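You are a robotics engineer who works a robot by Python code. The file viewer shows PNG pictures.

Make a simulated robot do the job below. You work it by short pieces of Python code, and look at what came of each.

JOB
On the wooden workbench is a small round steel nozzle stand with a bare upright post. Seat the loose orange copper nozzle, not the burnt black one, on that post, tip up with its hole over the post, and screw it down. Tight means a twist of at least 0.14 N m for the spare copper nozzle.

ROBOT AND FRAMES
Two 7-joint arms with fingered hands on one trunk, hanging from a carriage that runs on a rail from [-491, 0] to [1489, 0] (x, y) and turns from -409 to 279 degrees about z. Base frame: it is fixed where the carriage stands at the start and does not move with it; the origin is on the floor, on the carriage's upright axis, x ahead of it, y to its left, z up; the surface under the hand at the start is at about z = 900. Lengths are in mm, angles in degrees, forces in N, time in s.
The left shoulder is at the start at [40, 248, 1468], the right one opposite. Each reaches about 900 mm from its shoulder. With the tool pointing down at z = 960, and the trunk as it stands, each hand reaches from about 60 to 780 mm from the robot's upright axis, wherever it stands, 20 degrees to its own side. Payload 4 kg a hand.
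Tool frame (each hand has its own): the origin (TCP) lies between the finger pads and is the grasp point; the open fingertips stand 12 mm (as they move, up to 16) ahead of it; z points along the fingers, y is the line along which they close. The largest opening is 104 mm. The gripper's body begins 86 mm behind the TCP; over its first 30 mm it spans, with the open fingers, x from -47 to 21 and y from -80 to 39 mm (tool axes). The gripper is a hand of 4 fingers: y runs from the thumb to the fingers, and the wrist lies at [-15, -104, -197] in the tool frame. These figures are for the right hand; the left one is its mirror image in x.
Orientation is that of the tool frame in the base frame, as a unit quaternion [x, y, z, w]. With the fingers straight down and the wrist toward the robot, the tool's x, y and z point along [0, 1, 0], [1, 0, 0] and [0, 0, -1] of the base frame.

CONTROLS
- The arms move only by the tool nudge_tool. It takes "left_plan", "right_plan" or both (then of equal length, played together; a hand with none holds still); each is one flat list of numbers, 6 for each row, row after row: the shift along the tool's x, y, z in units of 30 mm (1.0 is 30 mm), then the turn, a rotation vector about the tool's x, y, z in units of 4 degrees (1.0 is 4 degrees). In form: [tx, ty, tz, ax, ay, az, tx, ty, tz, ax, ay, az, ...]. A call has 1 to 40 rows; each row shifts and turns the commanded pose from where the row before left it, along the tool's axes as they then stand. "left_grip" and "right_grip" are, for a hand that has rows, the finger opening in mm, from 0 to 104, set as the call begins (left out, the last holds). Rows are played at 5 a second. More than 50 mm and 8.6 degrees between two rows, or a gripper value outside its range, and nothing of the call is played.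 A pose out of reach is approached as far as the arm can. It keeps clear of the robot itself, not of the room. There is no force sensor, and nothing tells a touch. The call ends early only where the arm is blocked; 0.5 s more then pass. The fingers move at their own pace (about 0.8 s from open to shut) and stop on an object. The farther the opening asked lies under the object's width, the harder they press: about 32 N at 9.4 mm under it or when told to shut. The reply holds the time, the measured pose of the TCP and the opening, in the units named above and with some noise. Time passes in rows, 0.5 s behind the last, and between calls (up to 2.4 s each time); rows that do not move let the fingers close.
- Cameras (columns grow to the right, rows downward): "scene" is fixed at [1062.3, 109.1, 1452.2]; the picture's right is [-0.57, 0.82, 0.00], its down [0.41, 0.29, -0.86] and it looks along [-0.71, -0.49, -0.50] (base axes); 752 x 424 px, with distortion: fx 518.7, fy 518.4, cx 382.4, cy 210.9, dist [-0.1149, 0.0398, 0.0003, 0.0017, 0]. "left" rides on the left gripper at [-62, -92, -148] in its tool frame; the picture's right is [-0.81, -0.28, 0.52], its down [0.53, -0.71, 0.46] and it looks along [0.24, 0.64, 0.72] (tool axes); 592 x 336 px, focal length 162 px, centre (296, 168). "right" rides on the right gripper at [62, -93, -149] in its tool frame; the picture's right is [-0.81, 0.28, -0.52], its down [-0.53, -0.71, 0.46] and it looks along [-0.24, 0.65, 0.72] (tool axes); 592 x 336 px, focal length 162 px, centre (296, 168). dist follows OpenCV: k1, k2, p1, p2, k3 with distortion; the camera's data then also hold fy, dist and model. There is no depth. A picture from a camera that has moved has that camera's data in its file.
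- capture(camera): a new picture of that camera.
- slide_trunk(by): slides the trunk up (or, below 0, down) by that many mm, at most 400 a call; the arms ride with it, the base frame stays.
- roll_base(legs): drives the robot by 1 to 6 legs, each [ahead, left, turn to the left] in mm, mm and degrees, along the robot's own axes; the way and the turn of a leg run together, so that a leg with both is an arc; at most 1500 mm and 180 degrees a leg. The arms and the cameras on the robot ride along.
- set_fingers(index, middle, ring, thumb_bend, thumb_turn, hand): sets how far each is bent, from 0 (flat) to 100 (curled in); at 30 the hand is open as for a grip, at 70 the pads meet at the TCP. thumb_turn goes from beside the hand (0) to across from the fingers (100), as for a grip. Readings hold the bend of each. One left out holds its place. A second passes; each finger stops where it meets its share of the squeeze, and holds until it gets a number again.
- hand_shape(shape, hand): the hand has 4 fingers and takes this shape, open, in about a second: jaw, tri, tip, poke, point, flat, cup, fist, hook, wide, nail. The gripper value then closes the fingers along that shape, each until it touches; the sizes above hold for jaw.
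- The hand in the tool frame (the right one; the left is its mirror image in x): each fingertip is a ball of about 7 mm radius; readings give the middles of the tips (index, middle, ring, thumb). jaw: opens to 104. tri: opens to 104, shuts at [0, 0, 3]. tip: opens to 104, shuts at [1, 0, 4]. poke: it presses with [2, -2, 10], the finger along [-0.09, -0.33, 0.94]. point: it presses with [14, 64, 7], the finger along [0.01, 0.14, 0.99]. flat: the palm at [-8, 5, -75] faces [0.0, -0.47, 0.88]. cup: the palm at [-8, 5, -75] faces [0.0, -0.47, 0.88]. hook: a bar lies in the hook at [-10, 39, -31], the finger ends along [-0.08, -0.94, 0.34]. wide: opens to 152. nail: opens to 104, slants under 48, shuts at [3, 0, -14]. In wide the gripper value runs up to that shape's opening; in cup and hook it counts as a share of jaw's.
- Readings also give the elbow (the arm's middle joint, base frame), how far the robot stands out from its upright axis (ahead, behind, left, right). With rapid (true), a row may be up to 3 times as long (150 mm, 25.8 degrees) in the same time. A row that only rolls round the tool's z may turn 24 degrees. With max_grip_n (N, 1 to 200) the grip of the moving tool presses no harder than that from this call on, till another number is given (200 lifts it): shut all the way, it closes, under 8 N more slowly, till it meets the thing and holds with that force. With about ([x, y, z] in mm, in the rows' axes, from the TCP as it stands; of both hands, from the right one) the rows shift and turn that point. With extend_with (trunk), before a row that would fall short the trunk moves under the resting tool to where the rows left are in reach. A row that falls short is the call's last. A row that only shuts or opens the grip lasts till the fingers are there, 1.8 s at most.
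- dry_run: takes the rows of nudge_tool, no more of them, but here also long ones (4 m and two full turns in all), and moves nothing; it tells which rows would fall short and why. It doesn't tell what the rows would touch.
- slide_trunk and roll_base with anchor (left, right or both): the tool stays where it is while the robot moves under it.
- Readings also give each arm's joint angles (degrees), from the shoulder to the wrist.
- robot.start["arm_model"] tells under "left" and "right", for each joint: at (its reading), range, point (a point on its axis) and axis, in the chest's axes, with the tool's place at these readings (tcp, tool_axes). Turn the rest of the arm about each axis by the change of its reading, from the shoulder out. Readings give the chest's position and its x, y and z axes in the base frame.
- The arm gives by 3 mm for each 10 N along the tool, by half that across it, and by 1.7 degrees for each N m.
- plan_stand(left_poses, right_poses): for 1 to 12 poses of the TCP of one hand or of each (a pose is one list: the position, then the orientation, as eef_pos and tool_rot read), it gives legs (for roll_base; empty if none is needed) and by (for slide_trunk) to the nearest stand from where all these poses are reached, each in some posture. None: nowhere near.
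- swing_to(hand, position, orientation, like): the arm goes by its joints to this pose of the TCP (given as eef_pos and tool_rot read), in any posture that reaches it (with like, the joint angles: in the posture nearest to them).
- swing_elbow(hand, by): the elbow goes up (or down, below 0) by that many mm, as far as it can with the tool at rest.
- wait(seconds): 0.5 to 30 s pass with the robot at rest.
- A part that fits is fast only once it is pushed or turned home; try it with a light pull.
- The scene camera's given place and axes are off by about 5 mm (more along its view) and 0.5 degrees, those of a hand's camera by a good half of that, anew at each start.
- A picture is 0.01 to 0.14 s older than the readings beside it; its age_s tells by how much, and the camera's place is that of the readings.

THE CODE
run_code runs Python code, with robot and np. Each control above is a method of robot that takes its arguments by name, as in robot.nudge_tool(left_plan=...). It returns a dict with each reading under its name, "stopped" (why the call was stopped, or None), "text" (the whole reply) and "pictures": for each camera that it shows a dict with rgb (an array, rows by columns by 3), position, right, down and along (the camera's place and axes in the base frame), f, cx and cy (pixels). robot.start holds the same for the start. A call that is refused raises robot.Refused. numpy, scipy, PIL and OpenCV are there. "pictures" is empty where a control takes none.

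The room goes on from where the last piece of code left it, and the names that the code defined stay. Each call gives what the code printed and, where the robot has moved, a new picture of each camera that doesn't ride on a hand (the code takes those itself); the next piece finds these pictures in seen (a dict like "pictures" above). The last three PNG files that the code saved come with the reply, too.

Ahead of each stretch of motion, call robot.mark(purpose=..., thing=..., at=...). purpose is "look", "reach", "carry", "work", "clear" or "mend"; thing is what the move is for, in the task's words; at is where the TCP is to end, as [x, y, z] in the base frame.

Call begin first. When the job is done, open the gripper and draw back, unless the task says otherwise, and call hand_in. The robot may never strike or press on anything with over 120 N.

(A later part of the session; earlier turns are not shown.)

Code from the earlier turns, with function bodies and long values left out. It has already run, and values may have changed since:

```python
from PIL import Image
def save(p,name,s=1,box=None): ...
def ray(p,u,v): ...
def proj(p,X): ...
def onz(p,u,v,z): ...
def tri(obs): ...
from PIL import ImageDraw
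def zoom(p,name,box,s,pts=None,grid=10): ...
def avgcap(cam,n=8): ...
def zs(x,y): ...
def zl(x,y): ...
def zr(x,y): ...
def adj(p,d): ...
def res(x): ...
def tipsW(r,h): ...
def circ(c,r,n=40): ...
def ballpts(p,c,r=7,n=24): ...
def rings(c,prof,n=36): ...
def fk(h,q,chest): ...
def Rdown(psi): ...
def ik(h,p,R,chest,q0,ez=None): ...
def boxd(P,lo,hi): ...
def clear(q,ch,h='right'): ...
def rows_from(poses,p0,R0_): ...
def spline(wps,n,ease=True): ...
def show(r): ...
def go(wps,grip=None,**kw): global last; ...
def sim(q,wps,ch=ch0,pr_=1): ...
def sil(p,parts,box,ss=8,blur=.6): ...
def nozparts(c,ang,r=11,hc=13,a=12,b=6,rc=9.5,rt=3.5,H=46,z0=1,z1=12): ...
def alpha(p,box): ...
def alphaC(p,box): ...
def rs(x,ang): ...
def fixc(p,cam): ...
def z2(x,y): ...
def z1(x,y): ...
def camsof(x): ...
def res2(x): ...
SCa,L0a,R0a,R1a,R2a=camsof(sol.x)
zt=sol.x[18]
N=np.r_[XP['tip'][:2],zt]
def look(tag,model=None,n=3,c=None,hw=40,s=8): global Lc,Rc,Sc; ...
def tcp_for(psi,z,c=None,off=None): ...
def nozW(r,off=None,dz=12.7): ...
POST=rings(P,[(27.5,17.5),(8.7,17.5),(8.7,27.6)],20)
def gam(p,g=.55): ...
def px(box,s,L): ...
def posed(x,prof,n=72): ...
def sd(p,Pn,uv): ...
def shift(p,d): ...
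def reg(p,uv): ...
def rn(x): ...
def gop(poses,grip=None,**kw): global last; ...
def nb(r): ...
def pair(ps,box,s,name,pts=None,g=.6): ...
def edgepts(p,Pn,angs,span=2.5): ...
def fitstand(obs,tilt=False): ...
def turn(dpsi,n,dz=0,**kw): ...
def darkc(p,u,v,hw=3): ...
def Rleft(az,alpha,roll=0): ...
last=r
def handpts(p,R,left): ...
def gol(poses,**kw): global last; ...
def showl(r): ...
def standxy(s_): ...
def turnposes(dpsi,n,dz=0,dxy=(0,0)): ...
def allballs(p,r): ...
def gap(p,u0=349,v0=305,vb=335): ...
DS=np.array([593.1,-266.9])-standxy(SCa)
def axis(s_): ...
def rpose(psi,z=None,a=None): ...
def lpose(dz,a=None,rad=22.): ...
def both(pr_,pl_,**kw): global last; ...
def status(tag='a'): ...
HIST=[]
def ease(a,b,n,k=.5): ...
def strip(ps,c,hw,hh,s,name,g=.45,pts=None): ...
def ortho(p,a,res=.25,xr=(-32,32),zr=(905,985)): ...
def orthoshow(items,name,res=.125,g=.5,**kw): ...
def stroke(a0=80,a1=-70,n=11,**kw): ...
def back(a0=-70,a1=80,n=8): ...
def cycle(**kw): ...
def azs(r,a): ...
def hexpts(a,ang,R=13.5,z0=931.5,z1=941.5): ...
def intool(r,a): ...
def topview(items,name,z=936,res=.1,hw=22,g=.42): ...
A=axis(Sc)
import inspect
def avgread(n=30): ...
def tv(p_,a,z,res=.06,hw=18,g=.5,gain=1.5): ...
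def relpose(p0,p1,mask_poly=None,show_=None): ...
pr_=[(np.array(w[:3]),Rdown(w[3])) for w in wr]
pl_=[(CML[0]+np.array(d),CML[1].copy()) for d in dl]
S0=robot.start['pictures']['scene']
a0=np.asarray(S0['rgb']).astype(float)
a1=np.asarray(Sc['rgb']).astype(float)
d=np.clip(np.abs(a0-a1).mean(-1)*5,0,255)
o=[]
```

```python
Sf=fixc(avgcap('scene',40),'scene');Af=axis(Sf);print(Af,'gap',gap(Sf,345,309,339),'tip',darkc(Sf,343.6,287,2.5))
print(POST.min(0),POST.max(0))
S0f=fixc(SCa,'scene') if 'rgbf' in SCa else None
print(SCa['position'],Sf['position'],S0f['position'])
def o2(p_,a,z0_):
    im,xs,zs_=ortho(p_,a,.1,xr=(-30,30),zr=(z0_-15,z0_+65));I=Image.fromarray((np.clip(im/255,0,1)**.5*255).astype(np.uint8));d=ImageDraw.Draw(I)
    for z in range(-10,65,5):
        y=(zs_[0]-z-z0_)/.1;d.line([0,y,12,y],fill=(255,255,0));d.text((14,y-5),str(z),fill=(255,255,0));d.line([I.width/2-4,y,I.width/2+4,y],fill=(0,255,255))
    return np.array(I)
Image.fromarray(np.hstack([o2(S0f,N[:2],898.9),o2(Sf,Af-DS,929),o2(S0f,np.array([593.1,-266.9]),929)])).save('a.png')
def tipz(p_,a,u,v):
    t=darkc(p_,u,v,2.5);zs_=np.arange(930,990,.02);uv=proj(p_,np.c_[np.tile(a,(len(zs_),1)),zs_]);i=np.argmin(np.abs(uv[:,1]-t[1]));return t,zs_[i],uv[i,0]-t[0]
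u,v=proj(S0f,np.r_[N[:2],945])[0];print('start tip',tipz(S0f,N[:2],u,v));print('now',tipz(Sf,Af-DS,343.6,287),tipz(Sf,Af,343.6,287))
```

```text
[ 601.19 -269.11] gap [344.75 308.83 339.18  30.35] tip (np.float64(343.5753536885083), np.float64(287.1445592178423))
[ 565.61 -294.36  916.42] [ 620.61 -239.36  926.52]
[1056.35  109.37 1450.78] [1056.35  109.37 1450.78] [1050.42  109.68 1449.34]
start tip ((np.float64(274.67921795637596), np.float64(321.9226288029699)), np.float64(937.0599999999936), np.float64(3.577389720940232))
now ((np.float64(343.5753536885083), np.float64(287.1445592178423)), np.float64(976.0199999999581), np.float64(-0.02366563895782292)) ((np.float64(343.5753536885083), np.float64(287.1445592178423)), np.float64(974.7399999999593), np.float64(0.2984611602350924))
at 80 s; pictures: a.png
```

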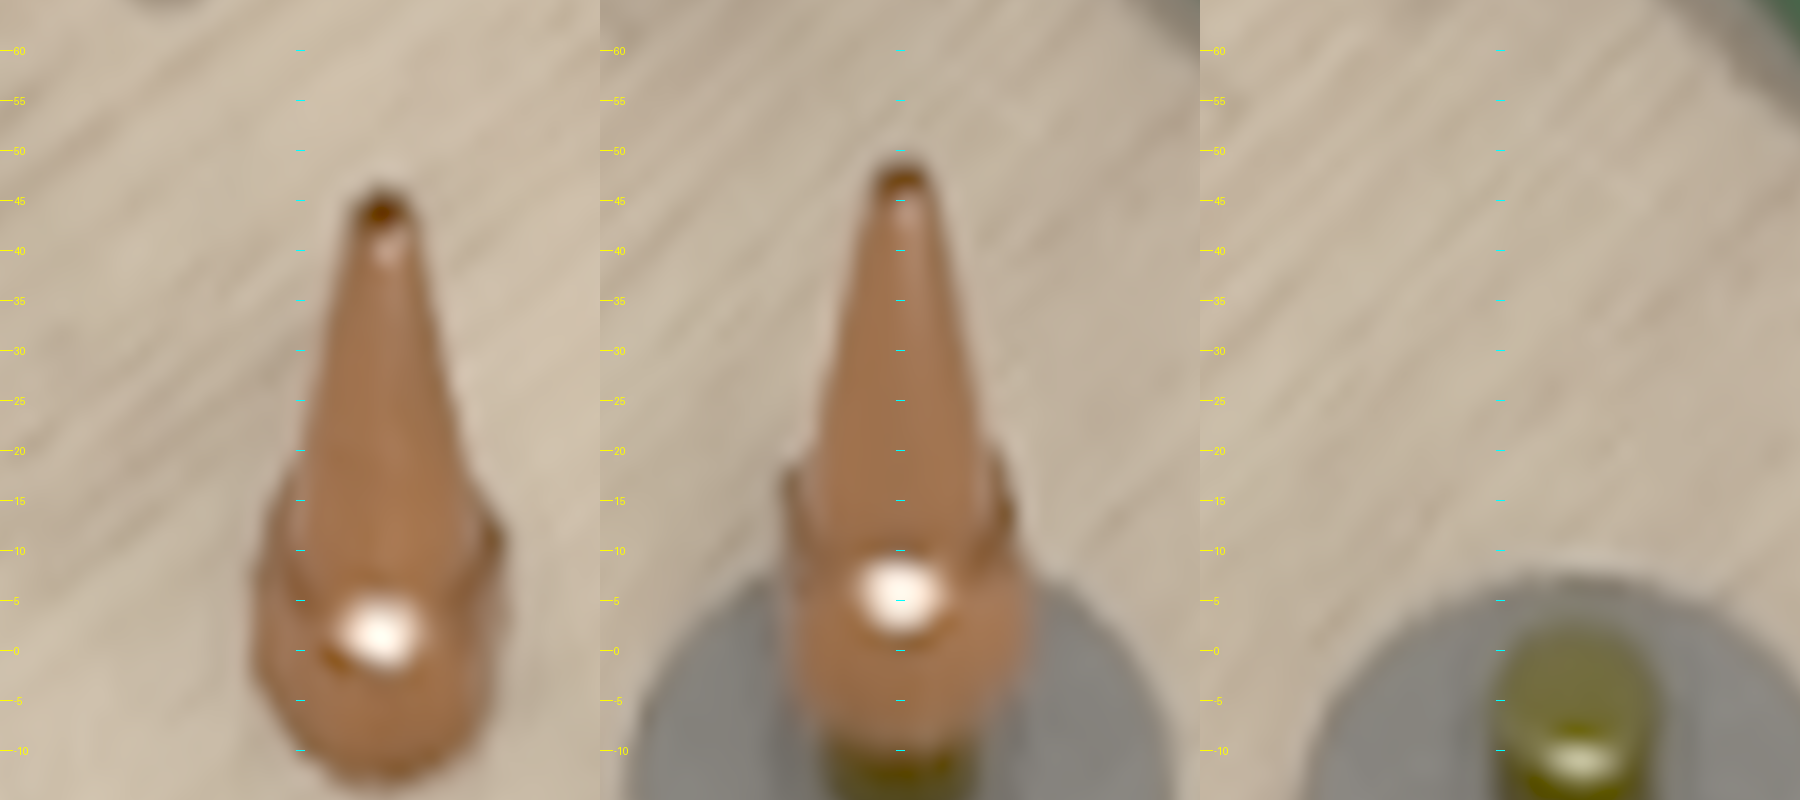

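```python
S0f=SCa
A0=np.array([593.1,-266.9])
def o2(p_,a,z0_,lo=-28,hi=56):
    im,xs,zs_=ortho(p_,a,.1,xr=(-30,30),zr=(z0_+lo,z0_+hi));I=Image.fromarray((np.clip(im/255,0,1)**.5*255).astype(np.uint8));d=ImageDraw.Draw(I)
    for z in range(-25,hi,5):
        y=(zs_[0]-z-z0_)/.1;d.line([0,y,12,y],fill=(255,255,0));d.text((14,y-5),str(z),fill=(255,255,0));d.line([I.width/2-4,y,I.width/2+4,y],fill=(0,255,255))
    return np.array(I)
P=np.r_[A0,zt];a0_=standxy(S0f);P=np.r_[A,zt];a1_=standxy(Sf);print(a0_,a1_)
Image.fromarray(np.hstack([o2(S0f,N[:2],898.9),o2(Sf,a1_,929),o2(S0f,a0_,929)])).save('a.png')
u,v=proj(S0f,np.r_[N[:2],945])[0];print('start tip',tipz(S0f,N[:2],u,v));print('now',tipz(Sf,a1_,343.6,287))
for nm in ['S7','S8','S9','S10','S11','S12','S13','S14','S15','S16','SB','SC_','SD','SE','SF','SG','SH','SK','SM']:
    s_=globals()[nm];a_=standxy(s_);u,v=proj(s_,np.r_[a_,977])[0];t,z,du=tipz(s_,a_,u,v);print(nm,np.round(a_,1),np.round(t,2),round(z,1),round(du,2),gap(s_,u+1,v+22,v+52.5))
o=[]
for nm in ['S8','S10','S12','S14','S16','SB','SC_','SD','SE','SH','SM','Sf']:
    s_=globals()[nm];o.append(np.array(Image.fromarray(o2(s_,standxy(s_),929)).resize((300,420))))
Image.fromarray(np.vstack([np.hstack(o[:6]),np.hstack(o[6:])])).save('b.png')
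```

```text
[ 594.58 -266.27] [ 602.71 -268.46]
start tip ((np.float64(283.4947245768792), np.float64(318.0057982833306)), np.float64(945.2799999999861), np.float64(-0.00019794419620211556))
now ((np.float64(343.5753536885083), np.float64(287.1445592178423)), np.float64(976.0399999999581), np.float64(-0.0249983557852147))
S7 [ 598.  -268.7] [347.99 283.72] 979.1 -2.66 [349.57 305.55 336.43  30.88]
S8 [ 597.7 -268.3] [348.01 283.78] 979.0 -2.33 [349.56 305.45 336.44  30.99]
S9 [ 597.7 -268.4] [347.93 283.79] 978.9 -2.27 [349.47 305.48 336.45  30.97]
S10 [ 597.6 -268.7] [347.24 284.1 ] 978.2 -1.73 [349.17 305.42 336.34  30.91]
S11 [ 598.3 -269.7] [348.13 282.81] 980.5 -3.51 [349.01 304.47 335.36  30.89]
S12 [ 596.2 -265.8] [347.21 284.62] 977.6 0.49 [348.81 306.5  337.54  31.04]
S13 [ 598.8 -264. ] [348.53 289.27] 971.5 -0.76 [348.99 308.21 338.77  30.56]
S14 [ 598.8 -264.1] [349.83 289.54] 971.0 -2.15 [349.03 308.21 338.76  30.55]
S15 [ 599.1 -264.7] [349.49 289.37] 971.2 -2.26 [350.61 308.48 338.64  30.15]
S16 [ 599.  -264.3] [349.44 289.74] 970.6 -1.92 [353.   309.42 338.36  28.94]
SB [ 598.8 -269.3] [341.18 286.75] 973.8 3.6 [348.21 307.95 336.79  28.84]
SC_ [ 605.8 -265.4] [343.24 289.34] 975.5 0.66 [339.   307.73 340.8   33.07]
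SD [ 604.3 -266.5] [341.24 286.34] 979.5 2.57 [347.   308.34 340.26  31.92]
SE [ 604.4 -266.4] [340.41 289.64] 973.5 3.63 [348.08 310.99 340.17  29.18]
SF [ 604.3 -267.2] [343.91 287.61] 976.8 -0.37 [343.66 309.71 340.15  30.44]
SG [ 603.2 -268. ] [343.71 287.35] 976.2 -0.1 [345.27 308.87 339.57  30.7 ]
SH [ 602.8 -267.9] [338.19 287.84] 975.1 5.63 [347.7  306.04 339.22  33.19]
SK [ 603.1 -268.3] [343.47 287.36] 976.0 -0.01 [342.47 308.78 339.36  30.58]
SM [ 602.6 -268.8] [343.57 286.93] 976.2 -0.16 [345.76 308.   339.1   31.1 ]
at 80 s; pictures: a.png, b.png
```

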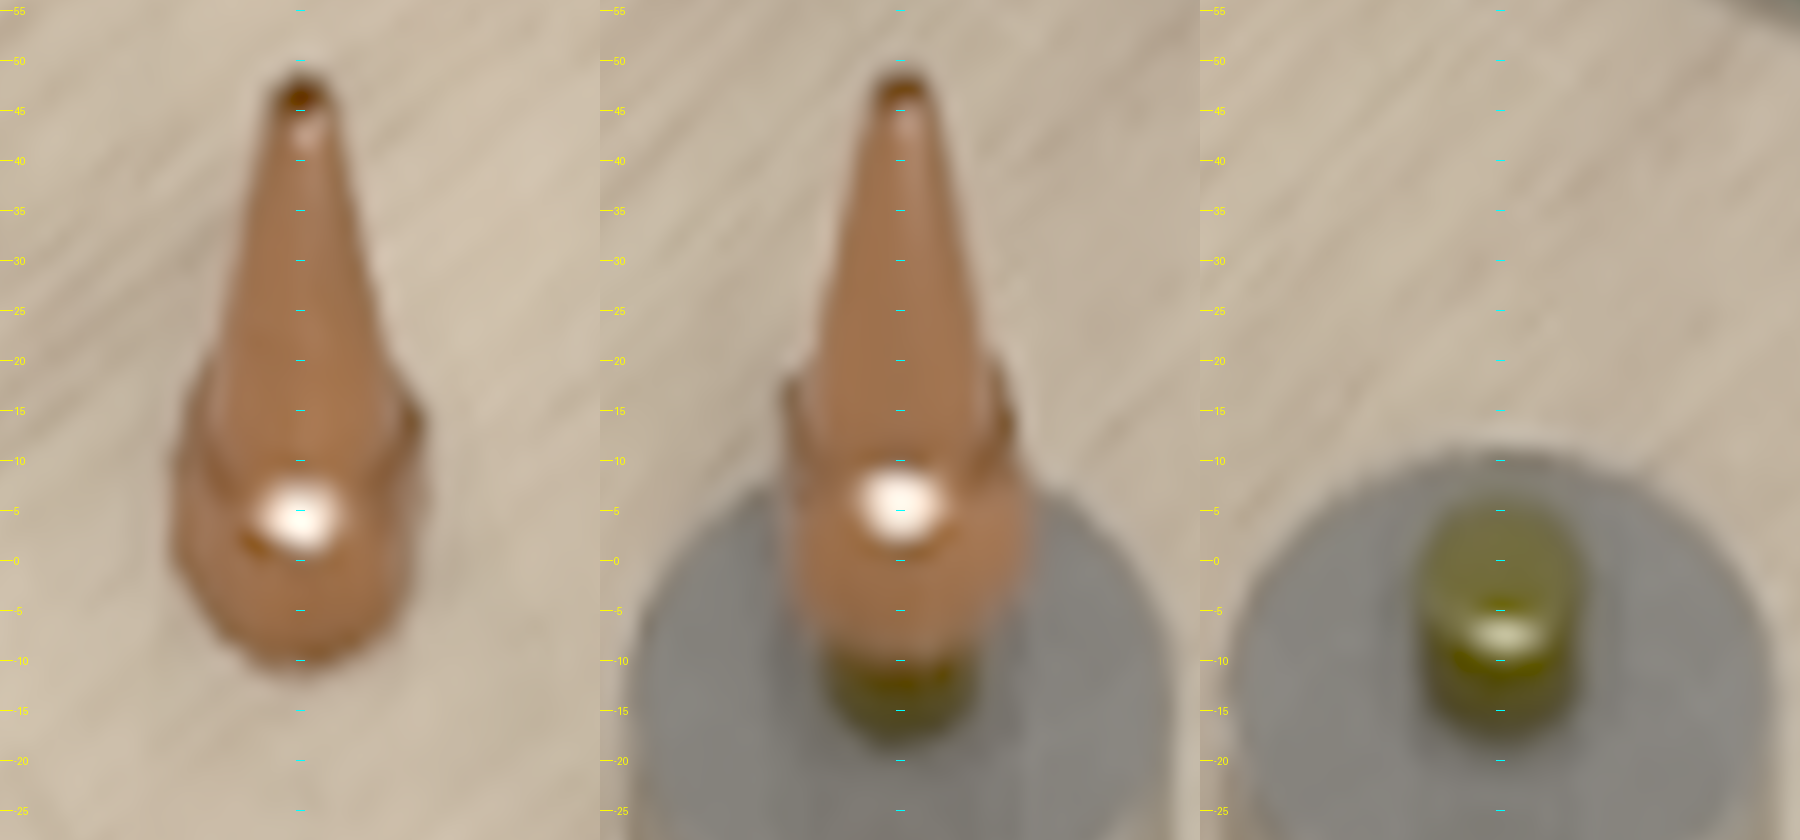

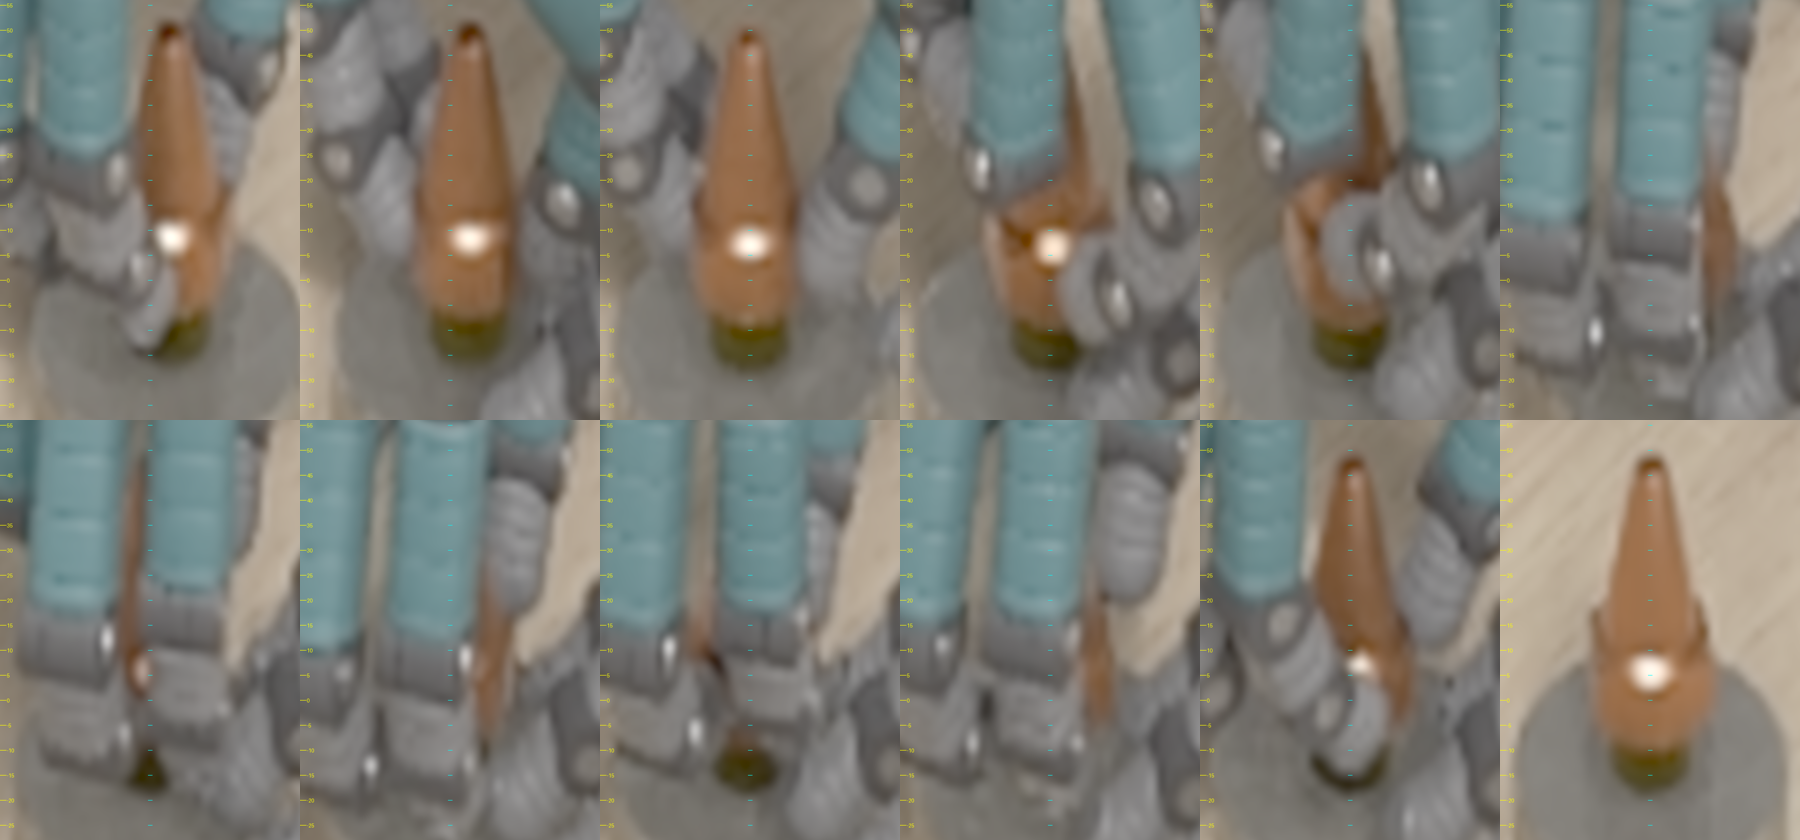

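Request:
hand_in()

```text
Handed in.
```

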